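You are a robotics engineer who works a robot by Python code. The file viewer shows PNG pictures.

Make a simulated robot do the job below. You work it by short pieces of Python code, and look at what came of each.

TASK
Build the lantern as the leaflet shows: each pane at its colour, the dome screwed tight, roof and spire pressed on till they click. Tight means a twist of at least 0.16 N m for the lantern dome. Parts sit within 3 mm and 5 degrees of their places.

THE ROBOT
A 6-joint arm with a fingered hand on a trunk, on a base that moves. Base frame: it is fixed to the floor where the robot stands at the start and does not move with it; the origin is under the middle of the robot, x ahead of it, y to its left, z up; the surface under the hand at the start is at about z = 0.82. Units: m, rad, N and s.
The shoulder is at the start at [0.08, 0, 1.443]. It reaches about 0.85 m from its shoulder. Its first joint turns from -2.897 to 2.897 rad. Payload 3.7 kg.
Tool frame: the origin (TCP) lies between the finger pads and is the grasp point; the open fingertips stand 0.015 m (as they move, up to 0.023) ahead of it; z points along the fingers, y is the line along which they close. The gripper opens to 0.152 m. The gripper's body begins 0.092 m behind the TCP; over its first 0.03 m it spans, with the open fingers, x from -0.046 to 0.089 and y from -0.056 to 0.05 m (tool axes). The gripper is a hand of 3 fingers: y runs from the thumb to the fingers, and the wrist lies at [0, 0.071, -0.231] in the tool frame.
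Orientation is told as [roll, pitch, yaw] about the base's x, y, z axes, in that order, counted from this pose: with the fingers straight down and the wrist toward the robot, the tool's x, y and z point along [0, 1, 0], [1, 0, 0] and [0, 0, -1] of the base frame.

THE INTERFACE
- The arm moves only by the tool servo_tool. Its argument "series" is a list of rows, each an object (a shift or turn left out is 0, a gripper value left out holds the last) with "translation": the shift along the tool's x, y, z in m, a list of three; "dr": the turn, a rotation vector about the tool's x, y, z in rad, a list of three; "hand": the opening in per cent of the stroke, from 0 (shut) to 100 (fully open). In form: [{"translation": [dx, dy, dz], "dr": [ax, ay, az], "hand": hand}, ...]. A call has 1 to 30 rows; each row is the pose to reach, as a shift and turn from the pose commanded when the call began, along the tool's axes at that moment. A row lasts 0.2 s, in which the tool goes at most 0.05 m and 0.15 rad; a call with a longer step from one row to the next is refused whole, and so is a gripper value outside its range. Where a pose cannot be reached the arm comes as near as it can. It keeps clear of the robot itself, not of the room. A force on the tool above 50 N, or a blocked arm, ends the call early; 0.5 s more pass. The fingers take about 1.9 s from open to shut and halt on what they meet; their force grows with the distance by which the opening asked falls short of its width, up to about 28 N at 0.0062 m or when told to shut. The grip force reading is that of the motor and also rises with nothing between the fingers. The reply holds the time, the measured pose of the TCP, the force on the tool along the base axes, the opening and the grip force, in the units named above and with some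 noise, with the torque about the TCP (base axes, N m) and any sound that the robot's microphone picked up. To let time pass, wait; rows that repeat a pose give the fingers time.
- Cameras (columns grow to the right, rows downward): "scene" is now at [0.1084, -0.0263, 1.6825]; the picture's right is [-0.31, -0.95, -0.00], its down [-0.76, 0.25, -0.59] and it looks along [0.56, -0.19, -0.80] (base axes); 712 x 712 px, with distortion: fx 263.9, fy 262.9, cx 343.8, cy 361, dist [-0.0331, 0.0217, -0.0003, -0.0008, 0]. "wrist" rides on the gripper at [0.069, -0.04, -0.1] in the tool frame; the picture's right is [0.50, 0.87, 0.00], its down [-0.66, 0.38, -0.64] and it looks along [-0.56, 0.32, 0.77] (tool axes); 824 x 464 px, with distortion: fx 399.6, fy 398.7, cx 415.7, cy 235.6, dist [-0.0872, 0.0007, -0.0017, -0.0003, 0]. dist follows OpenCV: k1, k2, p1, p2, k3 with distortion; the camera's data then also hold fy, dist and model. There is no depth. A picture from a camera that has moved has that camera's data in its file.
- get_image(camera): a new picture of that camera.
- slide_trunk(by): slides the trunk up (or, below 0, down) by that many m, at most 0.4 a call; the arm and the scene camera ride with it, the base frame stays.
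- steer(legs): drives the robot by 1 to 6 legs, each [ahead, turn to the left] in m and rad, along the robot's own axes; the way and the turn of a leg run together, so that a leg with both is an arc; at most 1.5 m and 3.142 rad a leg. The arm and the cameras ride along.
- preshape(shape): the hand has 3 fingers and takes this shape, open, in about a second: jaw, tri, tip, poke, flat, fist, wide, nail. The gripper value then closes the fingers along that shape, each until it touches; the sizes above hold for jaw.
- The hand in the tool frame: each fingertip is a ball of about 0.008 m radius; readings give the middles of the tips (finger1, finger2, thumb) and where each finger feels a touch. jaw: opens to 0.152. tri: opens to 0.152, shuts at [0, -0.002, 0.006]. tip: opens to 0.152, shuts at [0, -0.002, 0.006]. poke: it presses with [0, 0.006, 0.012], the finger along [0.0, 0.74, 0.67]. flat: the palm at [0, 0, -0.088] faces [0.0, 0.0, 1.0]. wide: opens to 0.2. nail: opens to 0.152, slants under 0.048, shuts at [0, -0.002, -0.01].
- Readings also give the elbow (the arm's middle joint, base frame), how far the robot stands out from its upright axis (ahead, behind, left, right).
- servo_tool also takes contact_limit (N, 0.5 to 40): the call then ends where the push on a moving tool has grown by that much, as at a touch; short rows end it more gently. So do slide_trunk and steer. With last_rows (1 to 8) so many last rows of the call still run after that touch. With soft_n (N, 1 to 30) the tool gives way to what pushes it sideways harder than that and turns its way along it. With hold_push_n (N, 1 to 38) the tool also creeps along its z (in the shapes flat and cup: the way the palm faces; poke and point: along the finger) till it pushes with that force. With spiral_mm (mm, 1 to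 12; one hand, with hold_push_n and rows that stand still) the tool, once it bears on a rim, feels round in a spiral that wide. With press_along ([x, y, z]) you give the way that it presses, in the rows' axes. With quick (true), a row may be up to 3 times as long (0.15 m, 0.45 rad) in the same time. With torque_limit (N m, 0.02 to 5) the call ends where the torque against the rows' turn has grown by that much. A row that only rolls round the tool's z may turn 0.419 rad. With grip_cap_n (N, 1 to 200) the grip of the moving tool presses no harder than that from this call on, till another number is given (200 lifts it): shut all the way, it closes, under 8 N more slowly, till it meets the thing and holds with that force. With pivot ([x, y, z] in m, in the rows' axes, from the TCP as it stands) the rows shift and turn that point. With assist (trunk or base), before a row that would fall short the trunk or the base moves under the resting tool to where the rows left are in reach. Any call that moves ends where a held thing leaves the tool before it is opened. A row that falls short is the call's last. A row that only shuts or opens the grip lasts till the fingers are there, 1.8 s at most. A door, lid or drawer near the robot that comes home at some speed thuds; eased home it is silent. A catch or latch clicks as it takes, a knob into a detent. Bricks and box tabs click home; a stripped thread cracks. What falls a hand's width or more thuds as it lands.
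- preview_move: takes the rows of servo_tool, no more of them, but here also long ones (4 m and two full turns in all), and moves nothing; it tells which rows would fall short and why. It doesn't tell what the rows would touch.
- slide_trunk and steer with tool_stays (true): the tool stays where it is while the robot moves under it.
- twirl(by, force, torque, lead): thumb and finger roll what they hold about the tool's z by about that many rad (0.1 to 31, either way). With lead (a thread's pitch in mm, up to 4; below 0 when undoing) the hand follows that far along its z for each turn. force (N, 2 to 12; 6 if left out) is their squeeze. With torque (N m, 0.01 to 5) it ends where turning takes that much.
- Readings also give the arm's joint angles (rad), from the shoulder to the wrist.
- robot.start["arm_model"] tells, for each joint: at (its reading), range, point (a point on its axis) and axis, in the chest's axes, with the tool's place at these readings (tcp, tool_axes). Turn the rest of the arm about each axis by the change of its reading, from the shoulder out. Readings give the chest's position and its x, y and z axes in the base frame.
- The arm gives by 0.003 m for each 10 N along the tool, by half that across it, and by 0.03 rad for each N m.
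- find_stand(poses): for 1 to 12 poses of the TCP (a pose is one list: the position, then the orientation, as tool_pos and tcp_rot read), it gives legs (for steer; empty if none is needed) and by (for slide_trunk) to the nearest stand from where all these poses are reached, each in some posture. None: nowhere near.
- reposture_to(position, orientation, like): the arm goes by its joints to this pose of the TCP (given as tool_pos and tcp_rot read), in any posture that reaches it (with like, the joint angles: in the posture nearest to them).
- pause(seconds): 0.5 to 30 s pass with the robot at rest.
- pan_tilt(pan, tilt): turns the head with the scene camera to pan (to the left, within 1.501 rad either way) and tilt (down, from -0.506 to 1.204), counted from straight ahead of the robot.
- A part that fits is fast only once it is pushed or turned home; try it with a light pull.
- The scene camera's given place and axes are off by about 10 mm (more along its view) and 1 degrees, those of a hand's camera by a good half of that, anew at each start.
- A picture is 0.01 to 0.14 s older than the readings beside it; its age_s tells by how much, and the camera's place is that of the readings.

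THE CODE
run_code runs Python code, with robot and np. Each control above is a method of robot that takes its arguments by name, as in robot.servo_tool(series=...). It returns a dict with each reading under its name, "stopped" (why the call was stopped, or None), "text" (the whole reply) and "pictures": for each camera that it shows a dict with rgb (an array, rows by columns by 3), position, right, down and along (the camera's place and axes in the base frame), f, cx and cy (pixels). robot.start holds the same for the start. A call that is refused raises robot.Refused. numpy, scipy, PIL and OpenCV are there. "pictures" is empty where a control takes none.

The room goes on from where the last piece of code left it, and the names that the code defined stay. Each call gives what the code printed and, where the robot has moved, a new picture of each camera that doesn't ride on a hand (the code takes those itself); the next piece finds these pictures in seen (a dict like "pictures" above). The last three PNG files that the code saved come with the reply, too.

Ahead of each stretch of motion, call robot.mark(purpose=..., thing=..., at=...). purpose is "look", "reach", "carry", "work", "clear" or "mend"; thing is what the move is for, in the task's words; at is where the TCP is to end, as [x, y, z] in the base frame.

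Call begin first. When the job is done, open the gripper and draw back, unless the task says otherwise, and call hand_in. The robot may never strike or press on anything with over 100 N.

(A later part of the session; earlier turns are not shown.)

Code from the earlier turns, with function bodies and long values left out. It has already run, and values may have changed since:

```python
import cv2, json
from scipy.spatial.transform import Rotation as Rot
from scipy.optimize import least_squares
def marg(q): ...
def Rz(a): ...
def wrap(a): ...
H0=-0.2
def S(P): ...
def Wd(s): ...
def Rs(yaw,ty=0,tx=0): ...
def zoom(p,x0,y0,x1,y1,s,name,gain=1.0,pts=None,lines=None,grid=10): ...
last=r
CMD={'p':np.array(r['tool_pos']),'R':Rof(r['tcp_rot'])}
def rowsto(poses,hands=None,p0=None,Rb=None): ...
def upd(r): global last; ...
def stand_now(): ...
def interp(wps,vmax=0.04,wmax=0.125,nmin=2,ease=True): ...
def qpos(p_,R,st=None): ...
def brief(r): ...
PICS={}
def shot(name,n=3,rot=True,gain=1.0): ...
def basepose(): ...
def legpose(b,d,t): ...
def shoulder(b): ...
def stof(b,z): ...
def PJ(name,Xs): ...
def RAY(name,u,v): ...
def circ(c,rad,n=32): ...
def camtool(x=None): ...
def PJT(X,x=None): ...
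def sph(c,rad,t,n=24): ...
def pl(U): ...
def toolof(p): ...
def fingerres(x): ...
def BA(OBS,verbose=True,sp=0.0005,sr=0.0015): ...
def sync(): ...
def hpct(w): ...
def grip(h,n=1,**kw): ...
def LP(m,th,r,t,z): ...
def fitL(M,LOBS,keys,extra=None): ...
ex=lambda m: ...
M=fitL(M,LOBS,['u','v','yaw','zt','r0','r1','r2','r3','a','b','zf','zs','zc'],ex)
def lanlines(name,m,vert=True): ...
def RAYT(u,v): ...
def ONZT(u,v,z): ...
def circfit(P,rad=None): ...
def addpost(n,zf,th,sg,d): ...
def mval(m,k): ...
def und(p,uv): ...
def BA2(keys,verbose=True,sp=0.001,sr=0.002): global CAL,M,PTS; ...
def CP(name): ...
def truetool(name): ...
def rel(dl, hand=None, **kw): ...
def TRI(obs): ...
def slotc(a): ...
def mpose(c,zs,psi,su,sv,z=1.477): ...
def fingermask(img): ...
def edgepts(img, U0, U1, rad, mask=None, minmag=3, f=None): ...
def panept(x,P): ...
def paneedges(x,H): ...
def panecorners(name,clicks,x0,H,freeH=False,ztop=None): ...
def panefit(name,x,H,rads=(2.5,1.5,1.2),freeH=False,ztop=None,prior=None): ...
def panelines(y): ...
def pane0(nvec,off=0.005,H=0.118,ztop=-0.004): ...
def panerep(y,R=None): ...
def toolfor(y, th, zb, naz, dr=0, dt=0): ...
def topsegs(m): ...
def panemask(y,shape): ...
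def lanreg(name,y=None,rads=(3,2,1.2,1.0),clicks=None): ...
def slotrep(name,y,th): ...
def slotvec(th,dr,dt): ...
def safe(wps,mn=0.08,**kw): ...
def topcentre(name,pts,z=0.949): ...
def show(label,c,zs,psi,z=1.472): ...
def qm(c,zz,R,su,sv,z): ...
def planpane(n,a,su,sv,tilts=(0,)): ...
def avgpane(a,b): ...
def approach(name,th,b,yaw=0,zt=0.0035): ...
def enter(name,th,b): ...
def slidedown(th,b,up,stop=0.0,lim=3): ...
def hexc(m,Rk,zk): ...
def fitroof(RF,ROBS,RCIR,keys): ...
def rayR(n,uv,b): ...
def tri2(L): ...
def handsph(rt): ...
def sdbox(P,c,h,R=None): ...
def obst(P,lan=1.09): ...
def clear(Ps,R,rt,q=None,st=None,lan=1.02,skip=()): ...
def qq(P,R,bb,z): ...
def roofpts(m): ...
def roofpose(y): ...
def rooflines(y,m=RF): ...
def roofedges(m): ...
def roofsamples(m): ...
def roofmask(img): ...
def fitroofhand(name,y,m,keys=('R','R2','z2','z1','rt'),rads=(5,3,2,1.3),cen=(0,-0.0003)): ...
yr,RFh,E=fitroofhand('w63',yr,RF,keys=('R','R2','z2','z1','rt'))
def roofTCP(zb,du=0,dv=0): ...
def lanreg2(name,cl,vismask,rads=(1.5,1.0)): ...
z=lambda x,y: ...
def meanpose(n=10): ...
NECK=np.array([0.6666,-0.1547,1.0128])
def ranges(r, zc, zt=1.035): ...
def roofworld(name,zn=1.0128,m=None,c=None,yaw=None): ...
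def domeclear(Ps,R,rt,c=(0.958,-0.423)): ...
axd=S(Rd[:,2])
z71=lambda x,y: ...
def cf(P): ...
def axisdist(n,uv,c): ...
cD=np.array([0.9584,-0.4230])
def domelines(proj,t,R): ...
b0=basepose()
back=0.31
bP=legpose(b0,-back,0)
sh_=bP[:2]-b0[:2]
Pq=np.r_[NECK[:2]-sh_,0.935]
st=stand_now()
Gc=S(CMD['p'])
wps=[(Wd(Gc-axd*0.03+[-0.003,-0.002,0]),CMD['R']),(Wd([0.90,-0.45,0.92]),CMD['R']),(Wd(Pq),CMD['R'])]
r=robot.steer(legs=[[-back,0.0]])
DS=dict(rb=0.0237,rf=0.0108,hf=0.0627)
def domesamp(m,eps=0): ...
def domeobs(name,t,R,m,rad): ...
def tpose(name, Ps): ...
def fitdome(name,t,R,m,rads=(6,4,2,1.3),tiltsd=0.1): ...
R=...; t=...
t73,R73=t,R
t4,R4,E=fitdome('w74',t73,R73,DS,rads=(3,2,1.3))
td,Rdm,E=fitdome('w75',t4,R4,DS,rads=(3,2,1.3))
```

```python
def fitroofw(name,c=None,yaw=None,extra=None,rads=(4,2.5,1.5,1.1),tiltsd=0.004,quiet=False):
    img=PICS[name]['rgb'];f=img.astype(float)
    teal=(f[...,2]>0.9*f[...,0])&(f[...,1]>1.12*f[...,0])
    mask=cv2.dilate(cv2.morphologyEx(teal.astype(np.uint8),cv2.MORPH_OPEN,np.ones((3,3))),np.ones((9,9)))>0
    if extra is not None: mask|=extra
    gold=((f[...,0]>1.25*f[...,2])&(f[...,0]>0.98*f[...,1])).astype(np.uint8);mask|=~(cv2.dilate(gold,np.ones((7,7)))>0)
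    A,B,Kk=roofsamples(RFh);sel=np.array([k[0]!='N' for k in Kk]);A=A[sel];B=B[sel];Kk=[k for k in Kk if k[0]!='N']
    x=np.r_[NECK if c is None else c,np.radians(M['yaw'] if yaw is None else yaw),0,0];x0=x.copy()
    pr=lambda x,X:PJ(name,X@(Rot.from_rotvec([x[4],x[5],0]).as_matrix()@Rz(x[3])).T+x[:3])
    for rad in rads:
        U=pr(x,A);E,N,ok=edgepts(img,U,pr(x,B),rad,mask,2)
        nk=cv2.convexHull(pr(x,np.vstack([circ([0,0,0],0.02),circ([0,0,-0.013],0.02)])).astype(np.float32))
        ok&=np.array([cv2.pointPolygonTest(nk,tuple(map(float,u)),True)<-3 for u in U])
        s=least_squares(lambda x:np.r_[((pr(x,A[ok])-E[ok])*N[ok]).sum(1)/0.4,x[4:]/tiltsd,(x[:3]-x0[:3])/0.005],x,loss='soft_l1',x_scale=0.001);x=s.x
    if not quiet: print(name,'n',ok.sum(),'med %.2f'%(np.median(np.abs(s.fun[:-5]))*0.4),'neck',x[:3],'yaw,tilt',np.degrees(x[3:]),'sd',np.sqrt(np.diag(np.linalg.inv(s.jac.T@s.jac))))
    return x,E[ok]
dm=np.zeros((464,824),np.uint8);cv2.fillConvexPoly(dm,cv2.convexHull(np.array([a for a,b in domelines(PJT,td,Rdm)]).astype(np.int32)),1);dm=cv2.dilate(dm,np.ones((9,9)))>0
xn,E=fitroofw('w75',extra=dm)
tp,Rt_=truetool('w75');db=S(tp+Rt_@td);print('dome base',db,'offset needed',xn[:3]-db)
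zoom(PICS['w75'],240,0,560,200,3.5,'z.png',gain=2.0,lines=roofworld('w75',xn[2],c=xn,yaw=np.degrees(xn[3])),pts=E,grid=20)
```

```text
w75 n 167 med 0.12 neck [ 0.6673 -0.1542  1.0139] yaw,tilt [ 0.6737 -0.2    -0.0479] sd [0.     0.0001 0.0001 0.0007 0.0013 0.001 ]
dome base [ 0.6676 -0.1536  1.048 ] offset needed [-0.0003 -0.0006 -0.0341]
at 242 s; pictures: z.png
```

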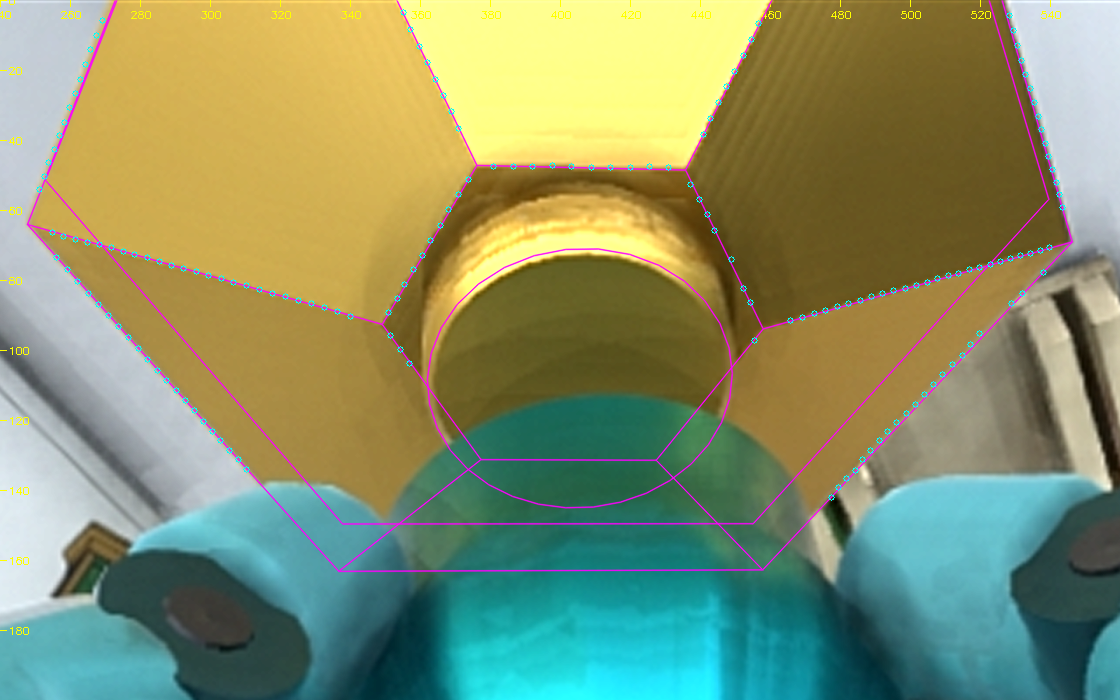

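```python
sync();pB=td.copy()   # dome base centre in the tool frame
Rc0=CMD['R'].copy();base0=CMD['p']+Rc0@pB
def dpose(d,yawdeg,tilt=(0,0)):
    R=Rz(np.radians(yawdeg))@Rot.from_rotvec(Wd([np.radians(tilt[0]),np.radians(tilt[1]),0])).as_matrix()@Rc0
    return base0+Wd(d)-R@pB,R
dd=[0.007,0.015,0.023,0.029,0.032,0.035,0.038,0.041,0.044,0.047,0.05]
poses=[dpose([-0.0003*min(1,d/0.023),-0.0006*min(1,d/0.023),-d],10*min(1,d/0.023),(0,0.7*min(1,d/0.023))) for d in dd]
print([round(marg(qpos(*x)),2) for x in poses])
r=robot.servo_tool(series=rowsto(poses),contact_limit=2.5);upd(r);brief(r)
p=shot('w76',4);print(sync())
td2,Rdm2,E=fitdome('w76',td,Rdm,DS,rads=(4,2,1.3))
xn2,E2=fitroofw('w76',c=xn[:3],extra=dm)
tp,Rt_=truetool('w76');db=S(tp+Rt_@td2);print('dome base - neck top',db-xn2[:3])
zoom(PICS['w76'],220,0,600,340,3,'z.png',gain=2.0,pts=np.vstack([E,E2]),grid=20)
```

```text
[np.float64(0.29), np.float64(0.29), np.float64(0.23), np.float64(0.23), np.float64(0.24), np.float64(0.24), np.float64(0.24), np.float64(0.24), np.float64(0.24), np.float64(0.24), np.float64(0.24)]
t 244.7 stop stopped in row 7: the force on the tool changed by as much as was asked; the commanded pose now lies on the row's line, as far along as the tool got | S [ 0.6688 -0.1589  1.0451] rpy [ -8.19 -10.2  134.47] F [-0.1, 0.0, -0.5] T [0.02, 0.05, 0.05] w 0.0514 g 15.7 q [-0.74, 0.361, 0.0, 1.789, -0.058, -1.616, -2.77] chest [0.2589, 0.0388, 1.4746]
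    touch: [[0.0222, 0.0132, 0.0051], [-0.0265, 0.0132, 0.0041], [-0.0009, -0.0269, 0.0041]]
    joints allow a turn about the tool's z of: [0.873, -0.175]
    stopped in row 7: the force on the tool changed by as much as was asked; the commanded pose now lies on the row's line, as far along as the tool got
[ 0.668  -0.159   1.0446]
w76 n 107 med 0.19 tool [ 0.0037 -0.0052  0.0308] world [ 0.6683 -0.1583  1.0132] tilt deg [ 0.6163 -0.2433] sd [0.0001 0.0001 0.0001 0.0016 0.0015]
w76 n 136 med 0.14 neck [ 0.6671 -0.1555  1.013 ] yaw,tilt [ 0.7666 -0.0572 -0.0048] sd [0.0001 0.0001 0.0001 0.0007 0.0026 0.0009]
dome base - neck top [ 0.0012 -0.0027  0.0001]
at 245 s; pictures: scene, w76.png, z.png
```

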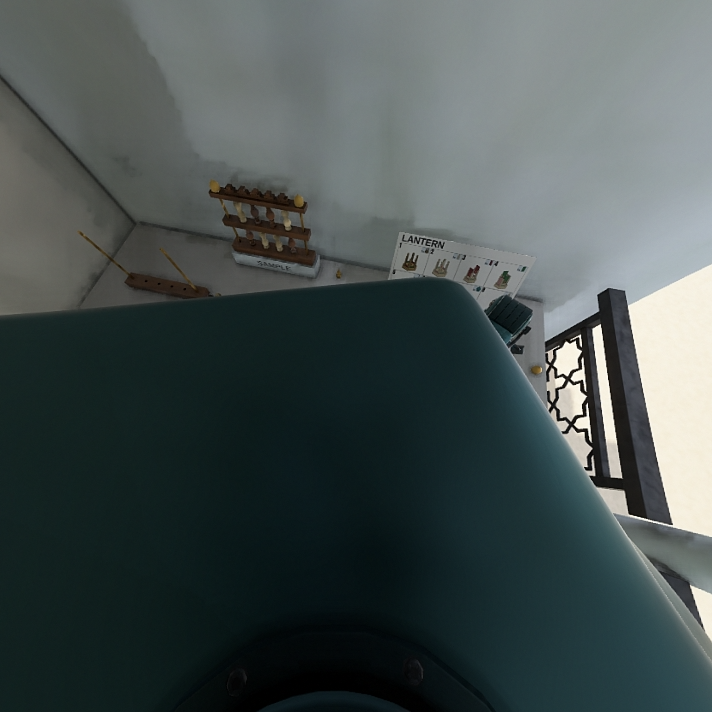

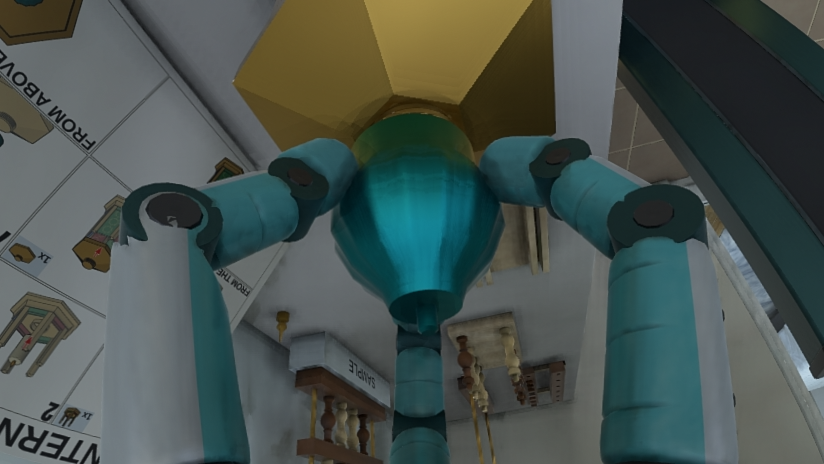

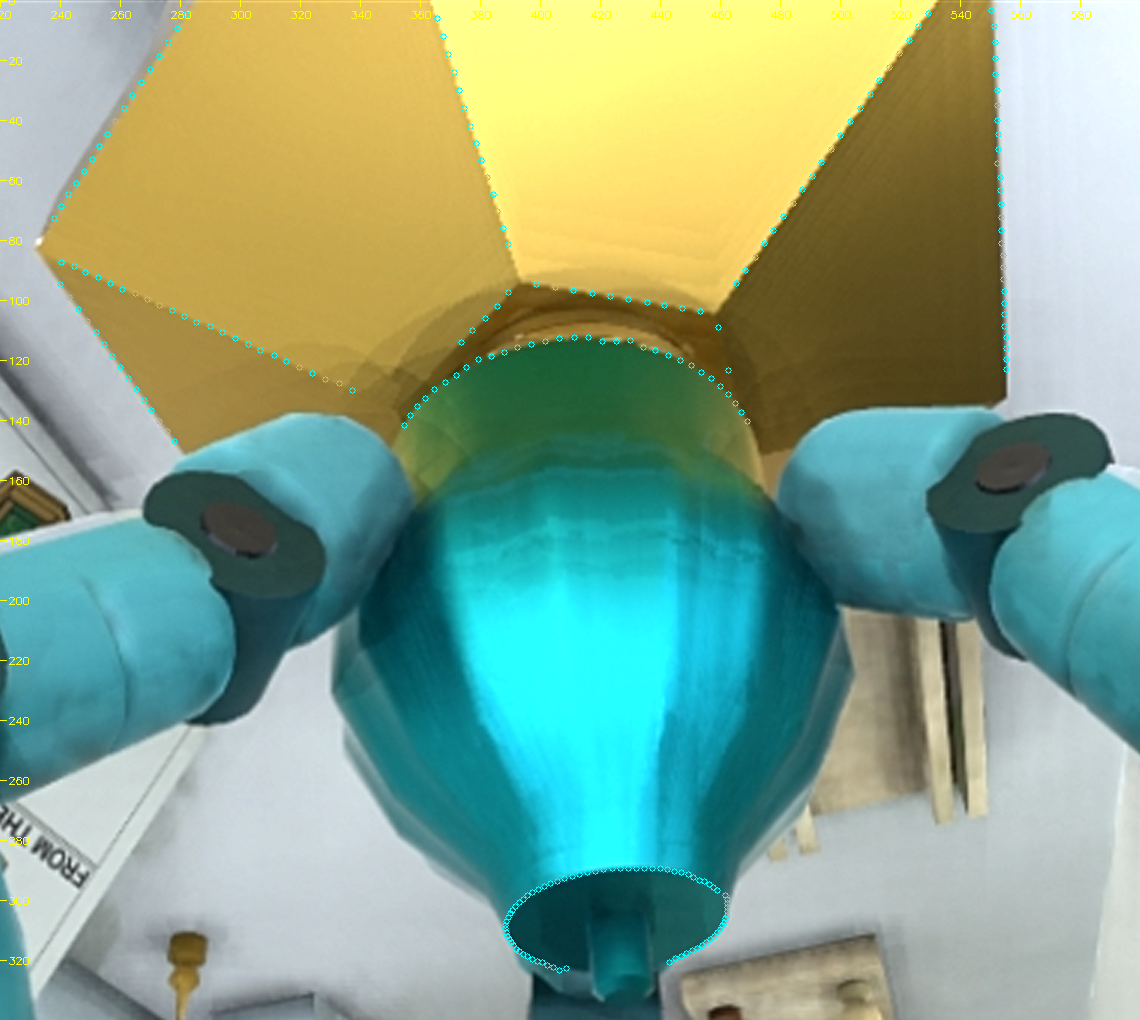

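```python
sync();Rc0=CMD['R'].copy();base0=CMD['p']+Rc0@pB
poses=[dpose([-0.0007,0.0016,0.001],0,(-0.1,-0.25)),dpose([-0.0013,0.0029,0.001],0,(-0.2,-0.5)),dpose([-0.0013,0.0029,0.0],0,(-0.2,-0.5))]+[dpose([-0.0012,0.0027,-d],0,(-0.2,-0.5)) for d in (0.002,0.004,0.006,0.008,0.010,0.012,0.014)]
r=robot.servo_tool(series=rowsto(poses),contact_limit=2.5);upd(r);brief(r)
def look_dome(name):
    global td2,Rdm2,xn2
    p=shot(name,4);print(sync())
    td2,Rdm2,E=fitdome(name,td2,Rdm2,DS,rads=(4,2,1.3))
    xn2,E2=fitroofw(name,c=xn2[:3],yaw=np.degrees(xn2[3]),extra=dm)
    tp,Rt_=truetool(name);db=S(tp+Rt_@td2);print('dome base - neck top',db-xn2[:3])
    zoom(PICS[name],220,0,600,340,3,'z.png',gain=2.0,pts=np.vstack([E,E2]),grid=20)
look_dome('w77')
```

```text
t 246.6 stop stopped in row 7: the force on the tool changed by as much as was asked; the commanded pose now lies on the row's line, as far along as the tool got | S [ 0.6655 -0.1564  1.0417] rpy [ -8.42  -9.45 134.59] F [-0.4, -2.9, -2.1] T [0.02, 0.06, 0.02] w 0.0512 g 15.5 q [-0.744, 0.34, 0.0, 1.805, -0.059, -1.597, -2.766] chest [0.2589, 0.0389, 1.4762]
    touch: [[0.0223, 0.0137, 0.0057], [-0.0268, 0.0142, 0.0047], [-0.0013, -0.0269, 0.0052]]
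    joints allow a turn about the tool's z of: [1.047, -0.175]
    stopped in row 7: the force on the tool changed by as much as was asked; the commanded pose now lies on the row's line, as far along as the tool got
[ 0.6665 -0.1554  1.0411]
w77 n 105 med 0.17 tool [ 0.0037 -0.0053  0.0311] world [ 0.6672 -0.1548  1.0094] tilt deg [ 0.0479 -0.1501] sd [0.0001 0.0001 0.0001 0.0016 0.0014]
w77 n 128 med 0.24 neck [ 0.6675 -0.1534  1.014 ] yaw,tilt [ 0.6345 -1.5689 -0.0082] sd [0.0001 0.0001 0.0001 0.0008 0.0038 0.001 ]
dome base - neck top [-0.0003 -0.0014 -0.0046]
at 247 s; pictures: scene, w77.png, z.png
```

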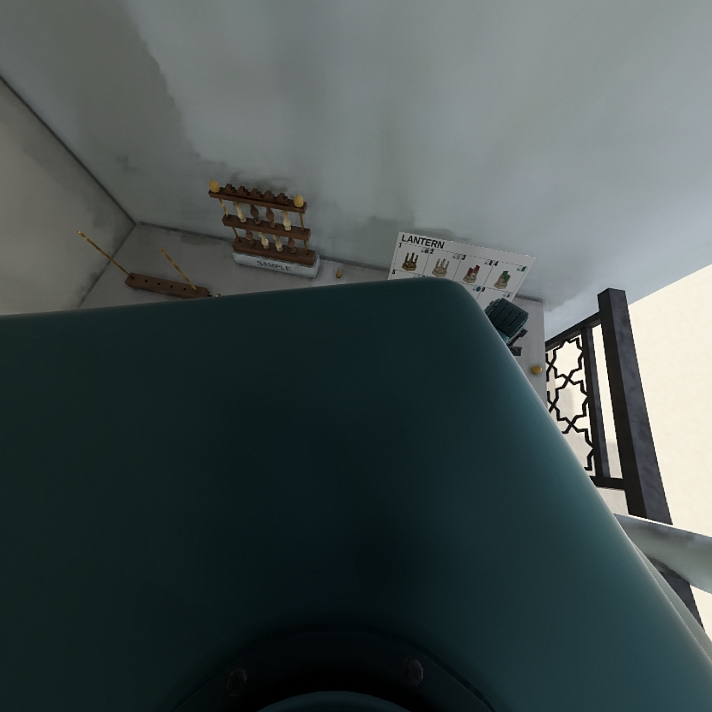

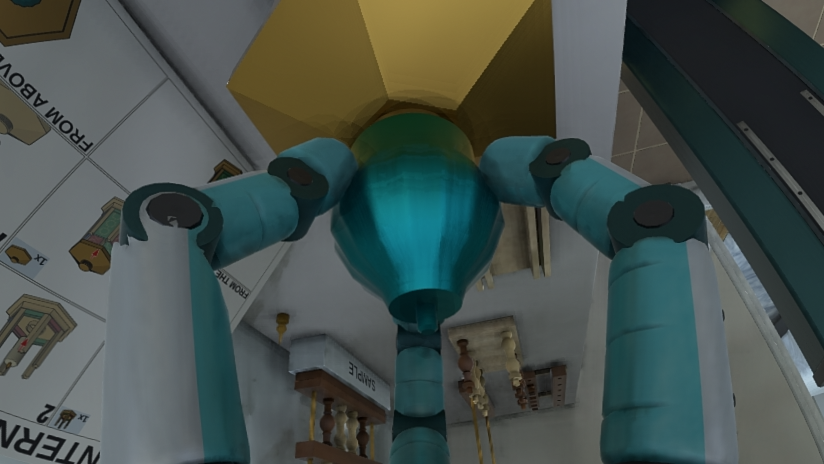

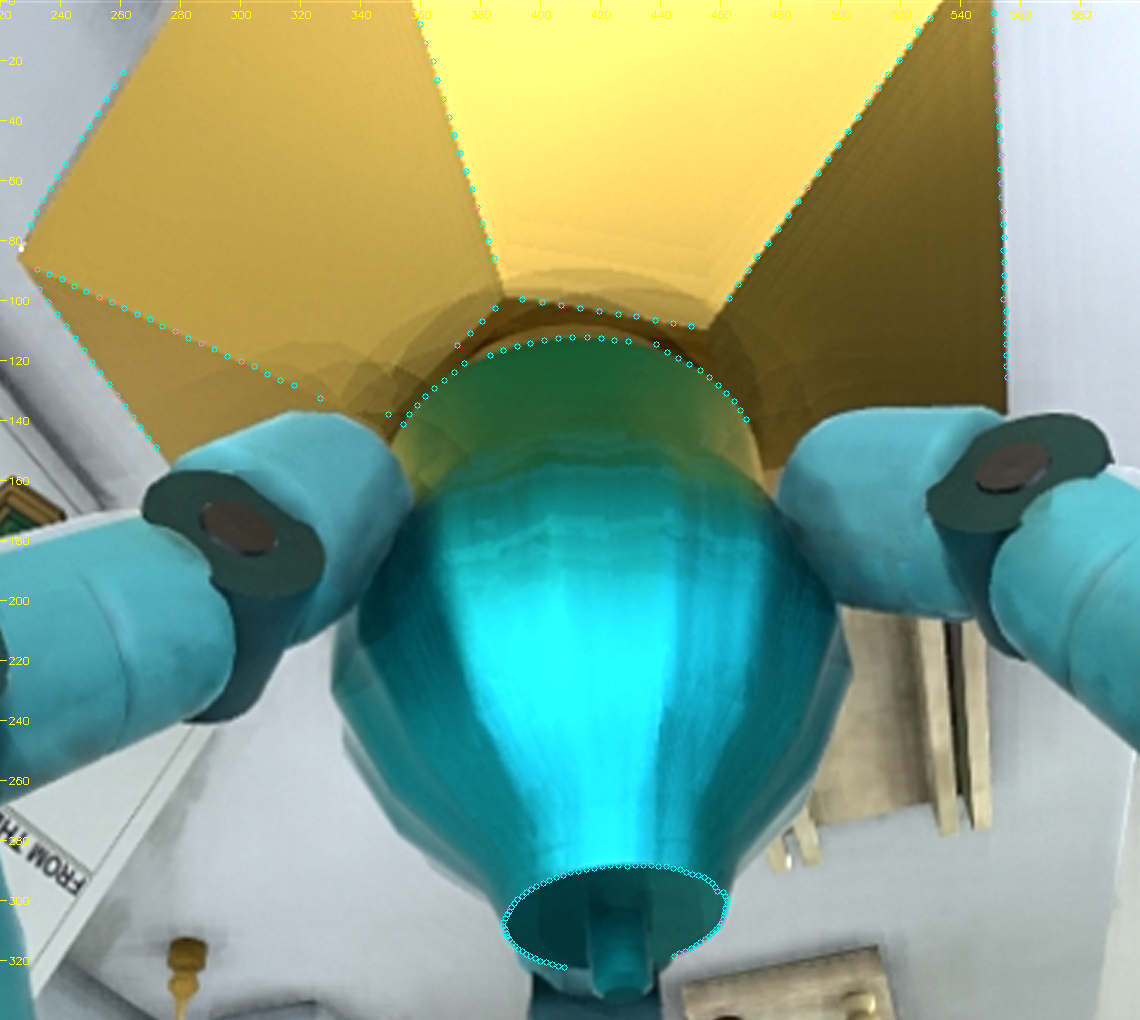

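```python
ex=dm.copy();ex[:85,:290]=True
xn2,E2=fitroofw('w77',c=np.array([0.667,-0.1547,1.0135]),extra=ex,tiltsd=0.001)
tp,Rt_=truetool('w77');db=S(tp+Rt_@td2);print('dome base - neck top',db-xn2[:3])
xn3,E2=fitroofw('w77',c=np.array([0.667,-0.1547,1.0135]),extra=ex,tiltsd=0.03)
print(S(np.array(last['ft_force'])))
```

```text
w77 n 114 med 0.14 neck [ 0.6676 -0.1534  1.0139] yaw,tilt [0.8024 0.0004 0.0036] sd [0.     0.0001 0.0001 0.0008 0.001  0.0007]
dome base - neck top [-0.0004 -0.0014 -0.0045]
w77 n 114 med 0.14 neck [ 0.6676 -0.1534  1.0139] yaw,tilt [0.8022 0.0096 0.0074] sd [0.0001 0.0001 0.0001 0.0008 0.0052 0.001 ]
[ 0.1841 -2.9217 -2.1   ]
at 247 s; pictures: none, as the robot has not moved
```

```python
sync();Rc0=CMD['R'].copy()
up=Rc0.T@np.array([0,0,1.]);cfit=td2+up*((0.005-td2[2])/up[2])
T=np.array(last['touch']);ct=circfit(T)[0];print(cfit,ct)
tp,Rt_=truetool('w77');an=Rt_.T@(Wd(xn2[:3])-tp);an=an+up*((0.005-an[2])/up[2]);print('neck axis',an)
piv=np.r_[(cfit[:2]+ct[:2]+an[:2])/3,0.005];PIV=piv.copy()
angs=[-4,-11,-18,-25,-32,-39,-46,-50]
pw=CMD['p']+Rc0@piv
print([round(marg(qpos(pw-Rz(np.radians(a))@Rc0@piv,Rz(np.radians(a))@Rc0)),2) for a in angs])
rows=[{'dr':(up*np.radians(a)).tolist(),'translation':(Rc0.T@Wd([0,-0.0003,0])).tolist()} for a in angs]
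robot.mark(purpose='work',thing='dome',at=CMD['p'].tolist())
r=robot.servo_tool(series=rows,pivot=piv.tolist(),hold_push_n=3,press_along=(-up).tolist(),torque_limit=0.2);upd(r);brief(r)
p=shot('w78',4);print(sync())
```

```text
[-0.0002 -0.0009  0.005 ] [-0.0024  0.0009  0.0278]
neck axis [-0.0014 -0.0001  0.005 ]
[np.float64(0.3), np.float64(0.38), np.float64(0.36), np.float64(0.33), np.float64(0.29), np.float64(0.25), np.float64(0.2), np.float64(0.17)]
t 248.7 stop None | S [ 0.6653 -0.1542  1.0388] rpy [-8.65 -9.4  84.51] F [-1.4, -2.2, -0.2] T [0.01, 0.0, 0.03] w 0.0518 g 16.2 q [-0.848, 0.333, 0.0, 1.81, -0.499, -1.833, -1.974] chest [0.2597, 0.0388, 1.4767]
    touch: [[0.0215, 0.0122, 0.005], [-0.0269, 0.014, 0.0053], [-0.0015, -0.027, 0.0037]]
    joints allow a turn about the tool's z of: [0.175, -1.047]
[ 0.6637 -0.1548  1.0404]
at 249 s; pictures: scene, w78.png
```

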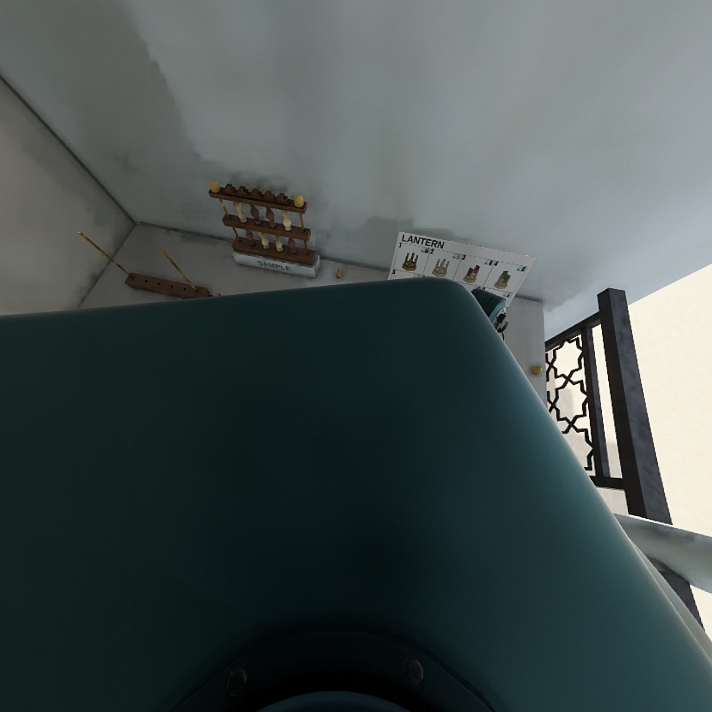

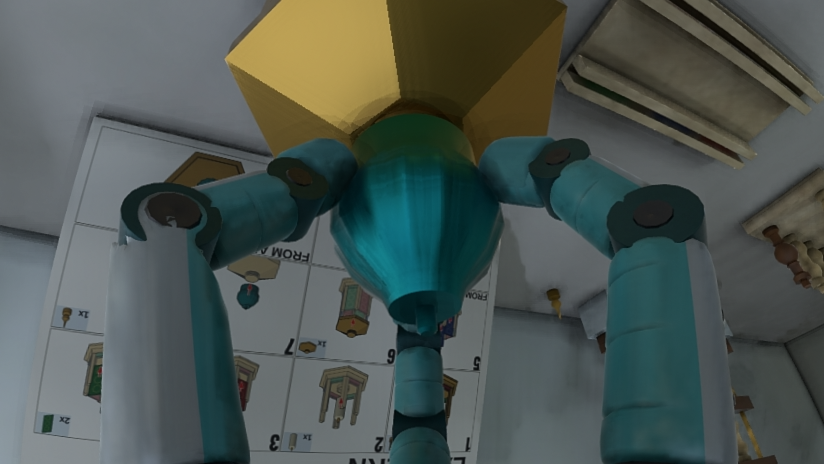

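```python
def meas(name,t0=None,R0=None):
    global td2,Rdm2,xn2,dm
    td2,Rdm2,E=fitdome(name,td2 if t0 is None else t0,Rdm2 if R0 is None else R0,DS,rads=(6,4,2,1.3))
    dm=np.zeros((464,824),np.uint8);cv2.fillConvexPoly(dm,cv2.convexHull(np.array([a for a,b in domelines(PJT,td2,Rdm2)]).astype(np.int32)),1);dm=cv2.dilate(dm,np.ones((9,9)))>0
    xn2,E2=fitroofw(name,c=xn2[:3],yaw=np.degrees(xn2[3]),extra=dm,tiltsd=0.001,rads=(6,4,2.5,1.5,1.1))
    tp,Rt_=truetool(name);db=S(tp+Rt_@td2);print('dome base - neck top (mm)',((db-xn2[:3])*1000).round(2))
    zoom(PICS[name],200,0,620,350,2.8,'z.png',gain=2.0,pts=np.vstack([E,E2]),grid=20)
meas('w78')
```

```text
w78 n 88 med 0.24 tool [ 0.0042 -0.0053  0.0278] world [ 0.6636 -0.1554  1.0118] tilt deg [-2.1848 -1.2004] sd [0.0001 0.0001 0.0001 0.0021 0.0015]
w78 n 139 med 0.19 neck [ 0.666  -0.1546  1.014 ] yaw,tilt [ 0.8292 -0.0154  0.0375] sd [0.0001 0.     0.0001 0.0008 0.0008 0.0011]
dome base - neck top (mm) [-2.41 -0.83 -2.22]
at 249 s; pictures: z.png
```

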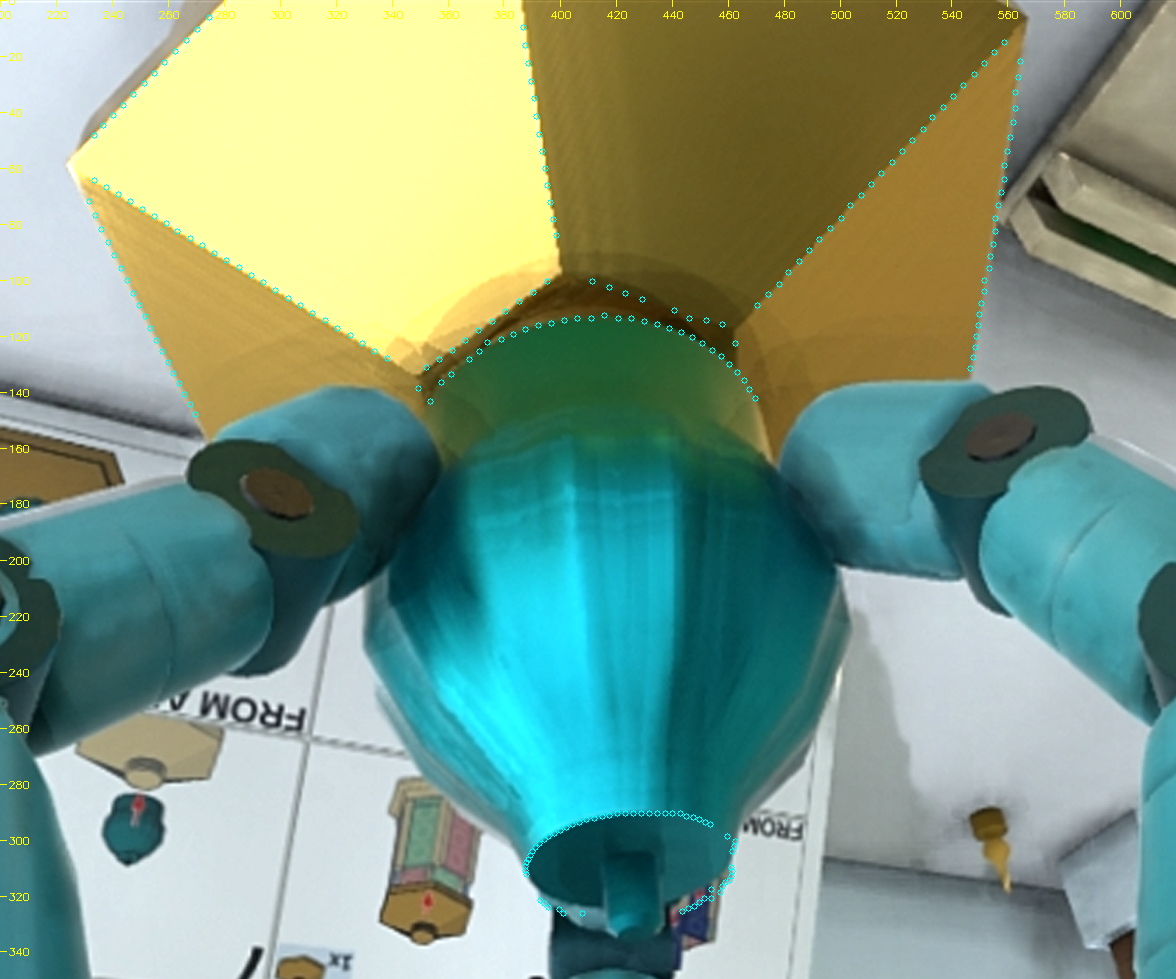

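```python
td2,Rdm2,E=fitdome('w77',td,Rdm,DS,rads=(2,1.3))
td2,Rdm2,E=fitdome('w78',td2,Rdm2,DS,rads=(2,1.3,1.0))
tp,Rt_=truetool('w78');db=S(tp+Rt_@td2);print('dome base - neck top (mm)',((db-xn2[:3])*1000).round(2))
zoom(PICS['w78'],320,90,520,350,4,'z.png',gain=2.0,pts=E,lines=domelines(PJT,td2,Rdm2),grid=20)
```

```text
w77 n 106 med 0.17 tool [ 0.0037 -0.0053  0.0311] world [ 0.6672 -0.1548  1.0094] tilt deg [ 0.0562 -0.1618] sd [0.0001 0.0001 0.0001 0.0016 0.0014]
w78 n 101 med 0.17 tool [ 0.0036 -0.0051  0.0306] world [ 0.6647 -0.1549  1.0092] tilt deg [-0.1299 -0.185 ] sd [0.0001 0.0001 0.0001 0.0017 0.0014]
dome base - neck top (mm) [-1.35 -0.28 -4.84]
at 249 s; pictures: z.png
```

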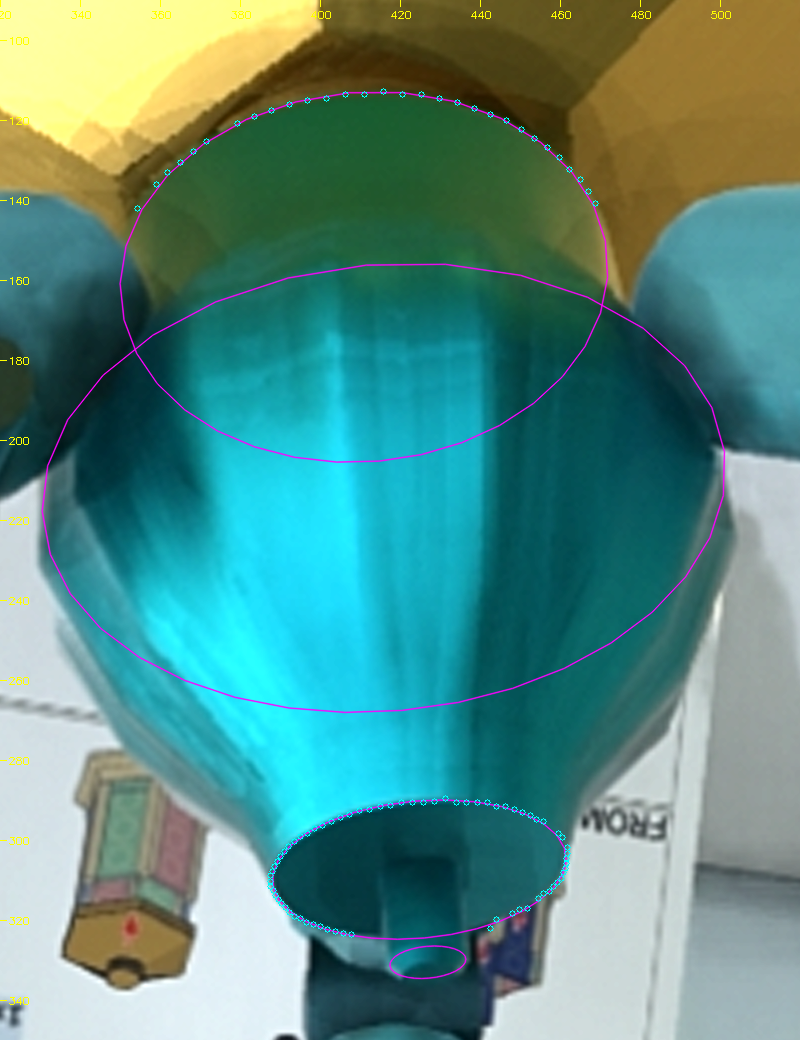

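```python
sync();tp,Rt_=truetool('w78');off=S(CMD['p'])-S(tp)   # reading minus camera-true
tgt=np.array([xn2[0],xn2[1],xn2[2]-0.0062+0.029+0.006])+off;print(S(CMD['p']),tgt)
r=grip(hpct(0.068),1);assert 'touch' not in r['text']
r=safe([(Wd(tgt),Rs(122))],wmax=0.14)
p=shot('w79',4);print(sync())
t,R=tpose('w79',xn2[:3]+[0,0,-0.0048]);o,_=truetool('w79');v=t-camtool()[0];t=t-v/np.linalg.norm(v)*0.0017
meas('w79',t,R)
tp,Rt_=truetool('w79');print('neck in tool',Rt_.T@(Wd(xn2[:3])-tp))
```

```text
[ 0.6637 -0.1548  1.0404] [ 0.666  -0.1546  1.0428]
t 249.9 stop None | S [ 0.666  -0.1552  1.04  ] rpy [-8.59 -9.51 84.63] F [0.0, -0.4, -0.3] T [-0.03, 0.0, -0.02] w 0.0678 g 0.0 q [-0.848, 0.335, 0.0, 1.803, -0.497, -1.827, -1.976] chest [0.2601, 0.0393, 1.4767]
    mean force: [-1.11, -0.54, 0.07]
    joints allow a turn about the tool's z of: [0.175, -1.047]
[[0.0369, 0.0213, 0.0068], [-0.0363, 0.0206, 0.0063], [-0.0005, -0.0422, 0.006]]
min margin 0.20
t 251.6 stop None | S [ 0.6662 -0.1535  1.0423] rpy [  0.11  -0.29 122.21] F [0.1, 0.1, 0.2] T [0.01, 0.02, -0.02] w 0.068 g 0.1 q [-0.906, 0.3, 0.0, 1.845, -0.431, -1.583, -2.564] chest [0.2601, 0.0393, 1.4767]
    joints allow a turn about the tool's z of: [0.873, -0.349]
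[ 0.6672 -0.1527  1.0419]
w79 n 96 med 0.17 tool [ 0.0025 -0.0027  0.0319] world [ 0.6664 -0.1562  1.01  ] tilt deg [-0.0882  0.8724] sd [0.0001 0.0001 0.0001 0.0014 0.0014]
w79 n 109 med 0.12 neck [ 0.6671 -0.1535  1.014 ] yaw,tilt [ 0.8667 -0.1132  0.049 ] sd [0.0001 0.0001 0.0001 0.0007 0.0019 0.0012]
dome base - neck top (mm) [-0.78 -2.68 -3.93]
neck in tool [ 0.0004 -0.0009  0.0279]
at 252 s; pictures: scene, w79.png, z.png
```

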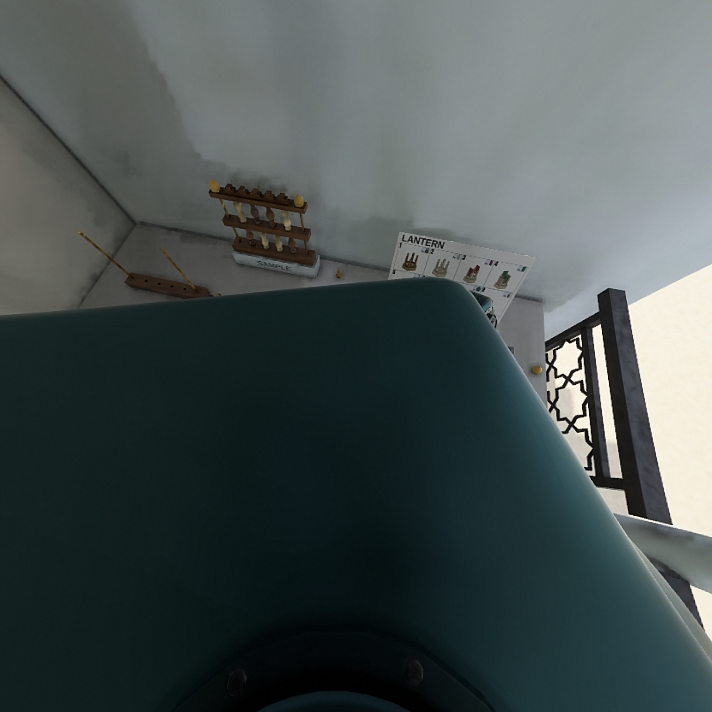

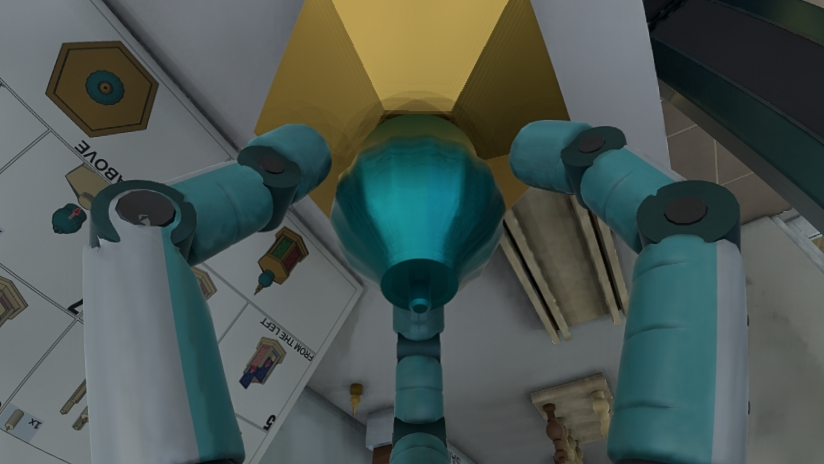

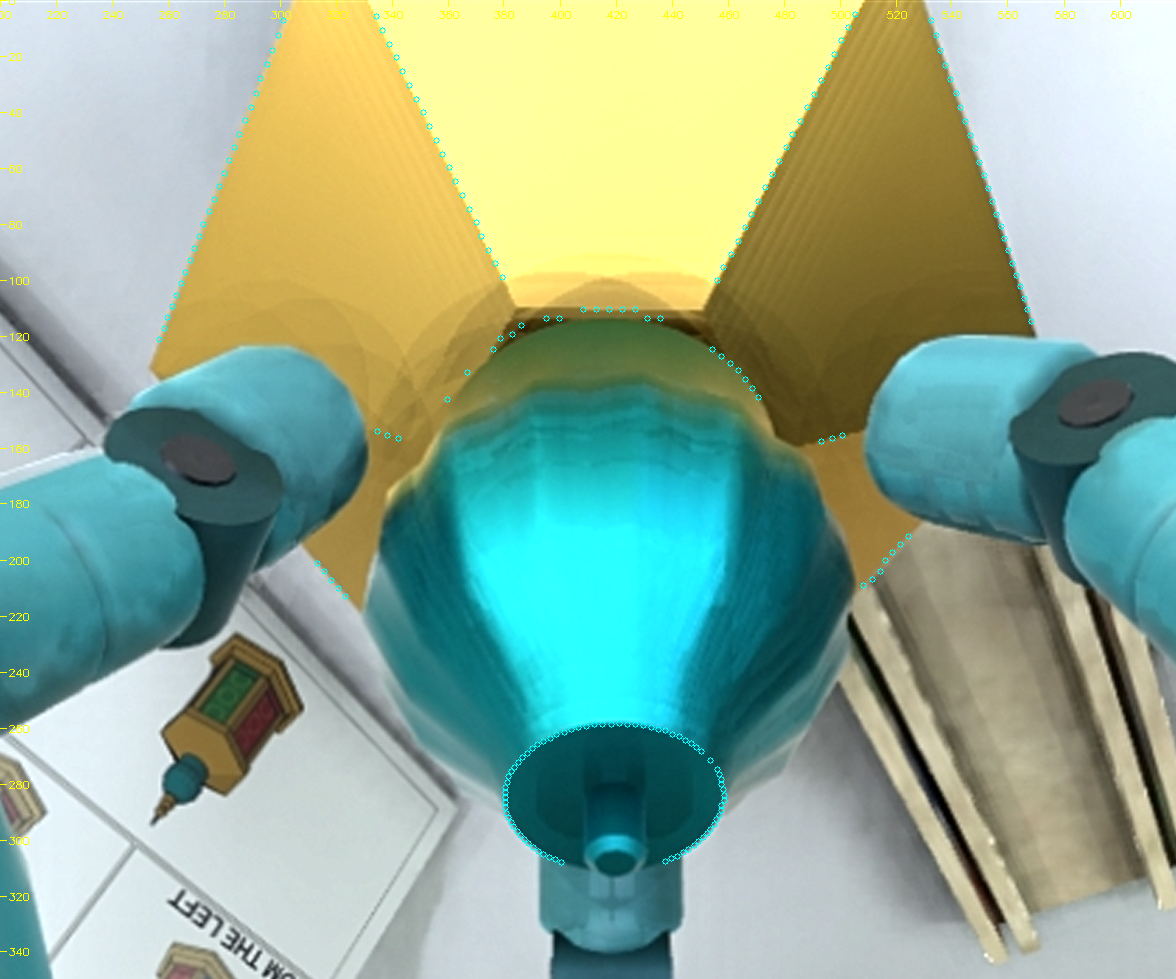

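```python
def flatz(name):
    c=td2+Rdm2@[0,0,DS['hf']];u=PJT(c[None])[0];d,z_=axisdist(name,u,xn2[:2]);o,dv=RAY(name,*u);t=((xn2[:2]-o[:2])@dv[:2])/(dv[:2]@dv[:2]);return round(((o+t*dv)[2]-xn2[2])*1000,2),d
print('flat above neck top',flatz('w79'))
r=robot.twirl(by=6.3,lead=3.0,torque=0.12,force=8);upd(r);print(r['text'])
p=shot('w80',4);print(sync())
```

```text
flat above neck top (np.float64(56.99), 0.0)
t: 312.3
tool_pos: [0.6235, -0.2841, 1.0362]
tcp_rot: [-0.005, 0.007, 1.397]
ft_force: [-0.1, 0.6, -0.7]
mean force: [-0.14, 0.25, -0.56]
wrist_torque: [0.01, 0.01, 0.0]
gripper_width: 0.0683
grip_force: 0.0
shape: tip
fingertips: [[0.0369, 0.0213, 0.0068], [-0.0363, 0.0206, 0.0063], [-0.0005, -0.0422, 0.006]]
joint angles: [-0.962, 0.372, 0.0, 1.707, -0.691, -1.787, -2.1]
elbow: [0.4114, -0.1071, 1.1695]
trunk travel left (down, up): [-0.836, 0.004]
robot x, y, heading: [0.2559, 0.0384, -1.408]
stands out: [0.457, 0.268, 0.387, 0.304]
chest position: [0.2588, 0.0398, 1.4751]
chest axes: [[0.1636, -0.9865, 0.0], [0.9865, 0.1636, -0.0001], [0.0001, 0.0, 1.0]]
head pan, tilt: [1.452, 1.201]
fingers rolled: 4.189
strokes: 8
[ 0.6687 -0.1537  1.0369]
at 312 s; pictures: scene, w80.png
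```

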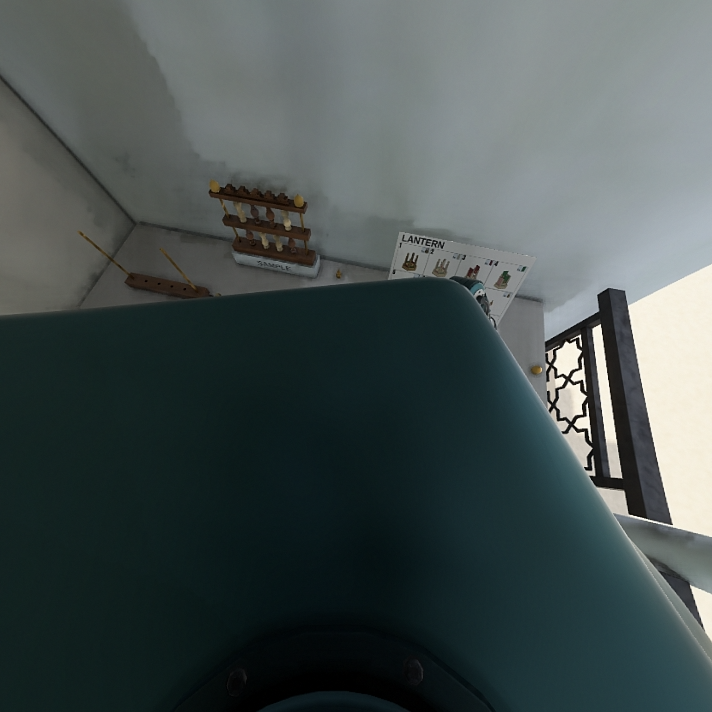

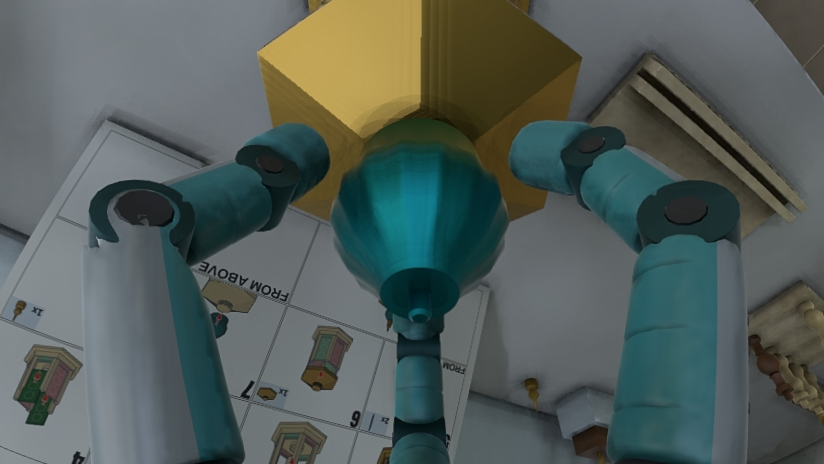

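```python
def meas2(name,dz):
    t,R=tpose(name,xn2[:3]+[0,0,dz]);v=t-camtool()[0];t=t-v/np.linalg.norm(v)*0.0017
    meas(name,t,R);print('flat above neck top',flatz(name));tp,Rt_=truetool(name);print('neck in tool',Rt_.T@(Wd(xn2[:3])-tp))
meas2('w80',-0.008)
print([(psi,qq([0.667,-0.154,1.037],Rs(psi),basepose(),1.475)) for psi in (60,65,70,75,80,85,130,135,140,143,146)])
```

```text
w80 n 106 med 0.15 tool [ 0.002 -0.001  0.029] world [ 0.667  -0.1549  1.0079] tilt deg [-0.1368  0.0732] sd [0.0001 0.0001 0.0001 0.0012 0.0012]
w80 n 152 med 0.19 neck [ 0.6682 -0.154   1.0142] yaw,tilt [ 0.762  -0.045   0.0029] sd [0.     0.     0.0001 0.0006 0.0009 0.0008]
dome base - neck top (mm) [-1.28 -0.89 -6.34]
flat above neck top (np.float64(54.92), 0.0001)
neck in tool [ 0.0006 -0.0002  0.0227]
[(60, '-0.07/1.52'), (65, '-0.02/1.55'), (70, '0.02/1.58'), (75, '0.07/1.61'), (80, '0.11/1.64'), (85, '0.16/1.67'), (130, '0.32/1.86'), (135, '0.24/1.88'), (140, '0.15/1.88'), (143, '0.10/1.89'), (146, '0.05/1.89')]
at 312 s; pictures: z.png
```

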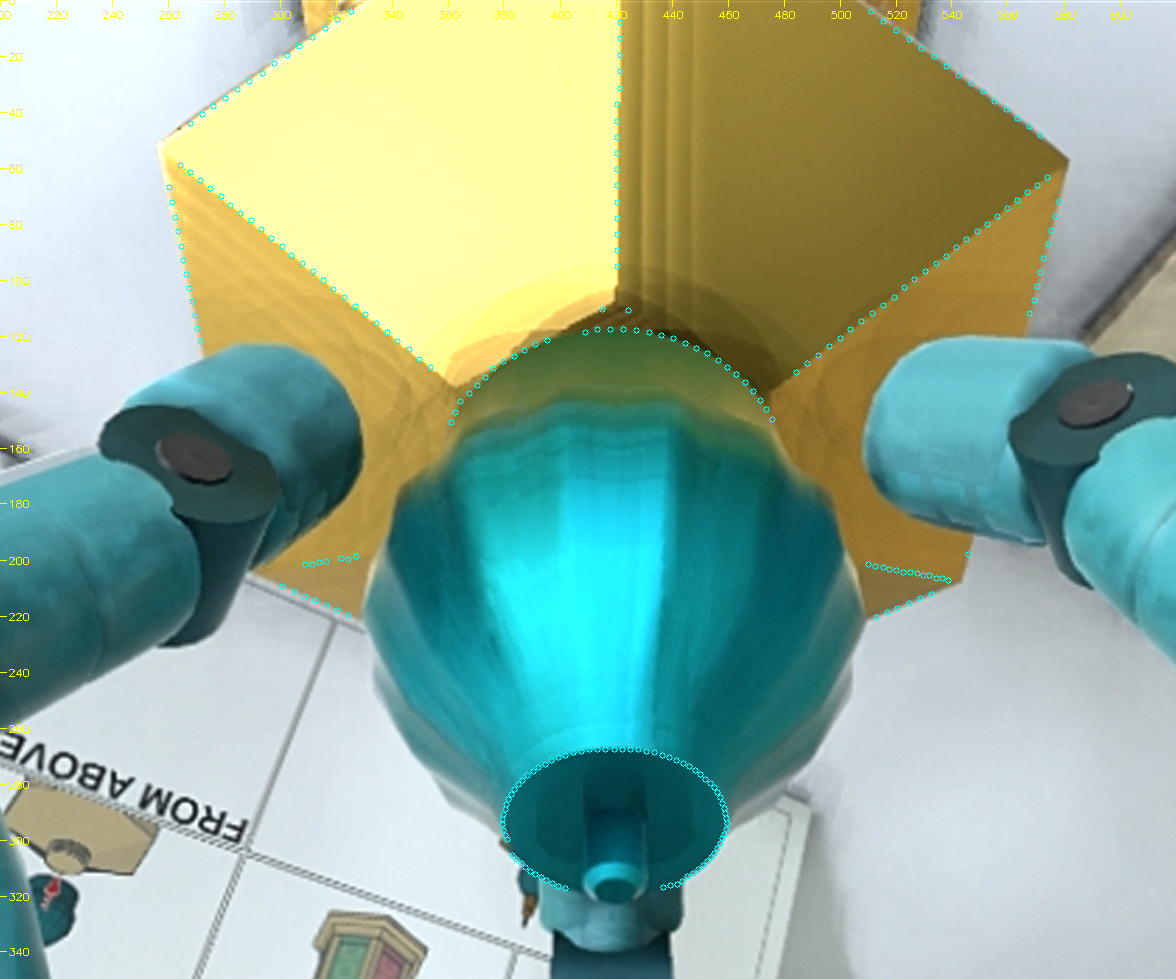

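```python
sync();psi_now=np.degrees(np.arctan2(*S(CMD['R'][:,1])[[1,0]]));print(psi_now)
HO=float(hpct(0.064))
def windback(deg,cap,first_open=True):
    a=np.radians(deg);n=max(1,int(np.ceil(a/0.40)))
    rows=([{'hand':HO}] if first_open else [])+[{'dr':[0,0,-a*(k+1)/n],'hand':HO} for k in range(n)]+[{'dr':[0,0,-a],'hand':0.}]
    r=robot.servo_tool(series=rows,grip_cap_n=cap);upd(r);return r
def stroke(deg,step=0.22,tl=0.08):
    a=np.radians(deg);n=int(np.ceil(a/step))
    r=robot.servo_tool(series=[{'dr':[0,0,a*(k+1)/n]} for k in range(n)],torque_limit=tl);upd(r);return r
r=windback(140-psi_now,3.5,first_open=False);brief(r)
r=stroke(62);brief(r)
p=shot('w81',4);sync();meas2('w81',-0.007)
```

```text
91.5611030693613
t 314.5 stop None | S [ 0.6676 -0.1554  1.036 ] rpy [  0.06   0.4  139.86] F [0.1, 0.3, 0.2] T [0.0, -0.01, -0.01] w 0.0536 g 3.2 q [-0.859, 0.257, 0.0, 1.885, -0.23, -1.468, -2.847] chest [0.259, 0.0397, 1.4751]
    touch: [[0.0243, 0.013, 0.0034], [-0.025, 0.0131, 0.0042], [-0.001, -0.0295, 0.0041]]
    joints allow a turn about the tool's z of: [1.222, 0.0]
t 316.4 stop None | S [ 0.6674 -0.1555  1.0361] rpy [-0.17  0.46 78.09] F [0.0, 0.2, -2.0] T [0.01, 0.01, 0.01] w 0.0525 g 3.5 q [-0.969, 0.417, 0.0, 1.63, -0.757, -1.906, -1.909] chest [0.2592, 0.0396, 1.4751]
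    touch: [[0.0237, 0.014, 0.0036], [-0.0246, 0.0126, 0.0039], [-0.0007, -0.0287, 0.0039]]
    joints allow a turn about the tool's z of: [0.175, -1.222]
w81 n 107 med 0.14 tool [ 0.0019 -0.0007  0.0288] world [ 0.6665 -0.1544  1.0085] tilt deg [-0.1456  0.021 ] sd [0.0001 0.0001 0.0001 0.0012 0.0012]
w81 n 123 med 0.14 neck [ 0.6679 -0.1539  1.0153] yaw,tilt [ 0.7368 -0.0346 -0.0154] sd [0.0001 0.     0.0001 0.0006 0.0009 0.0009]
dome base - neck top (mm) [-1.46 -0.5  -6.84]
flat above neck top (np.float64(54.39), 0.0001)
neck in tool [0.0006 0.0001 0.022 ]
at 316 s; pictures: scene, w81.png, z.png
```

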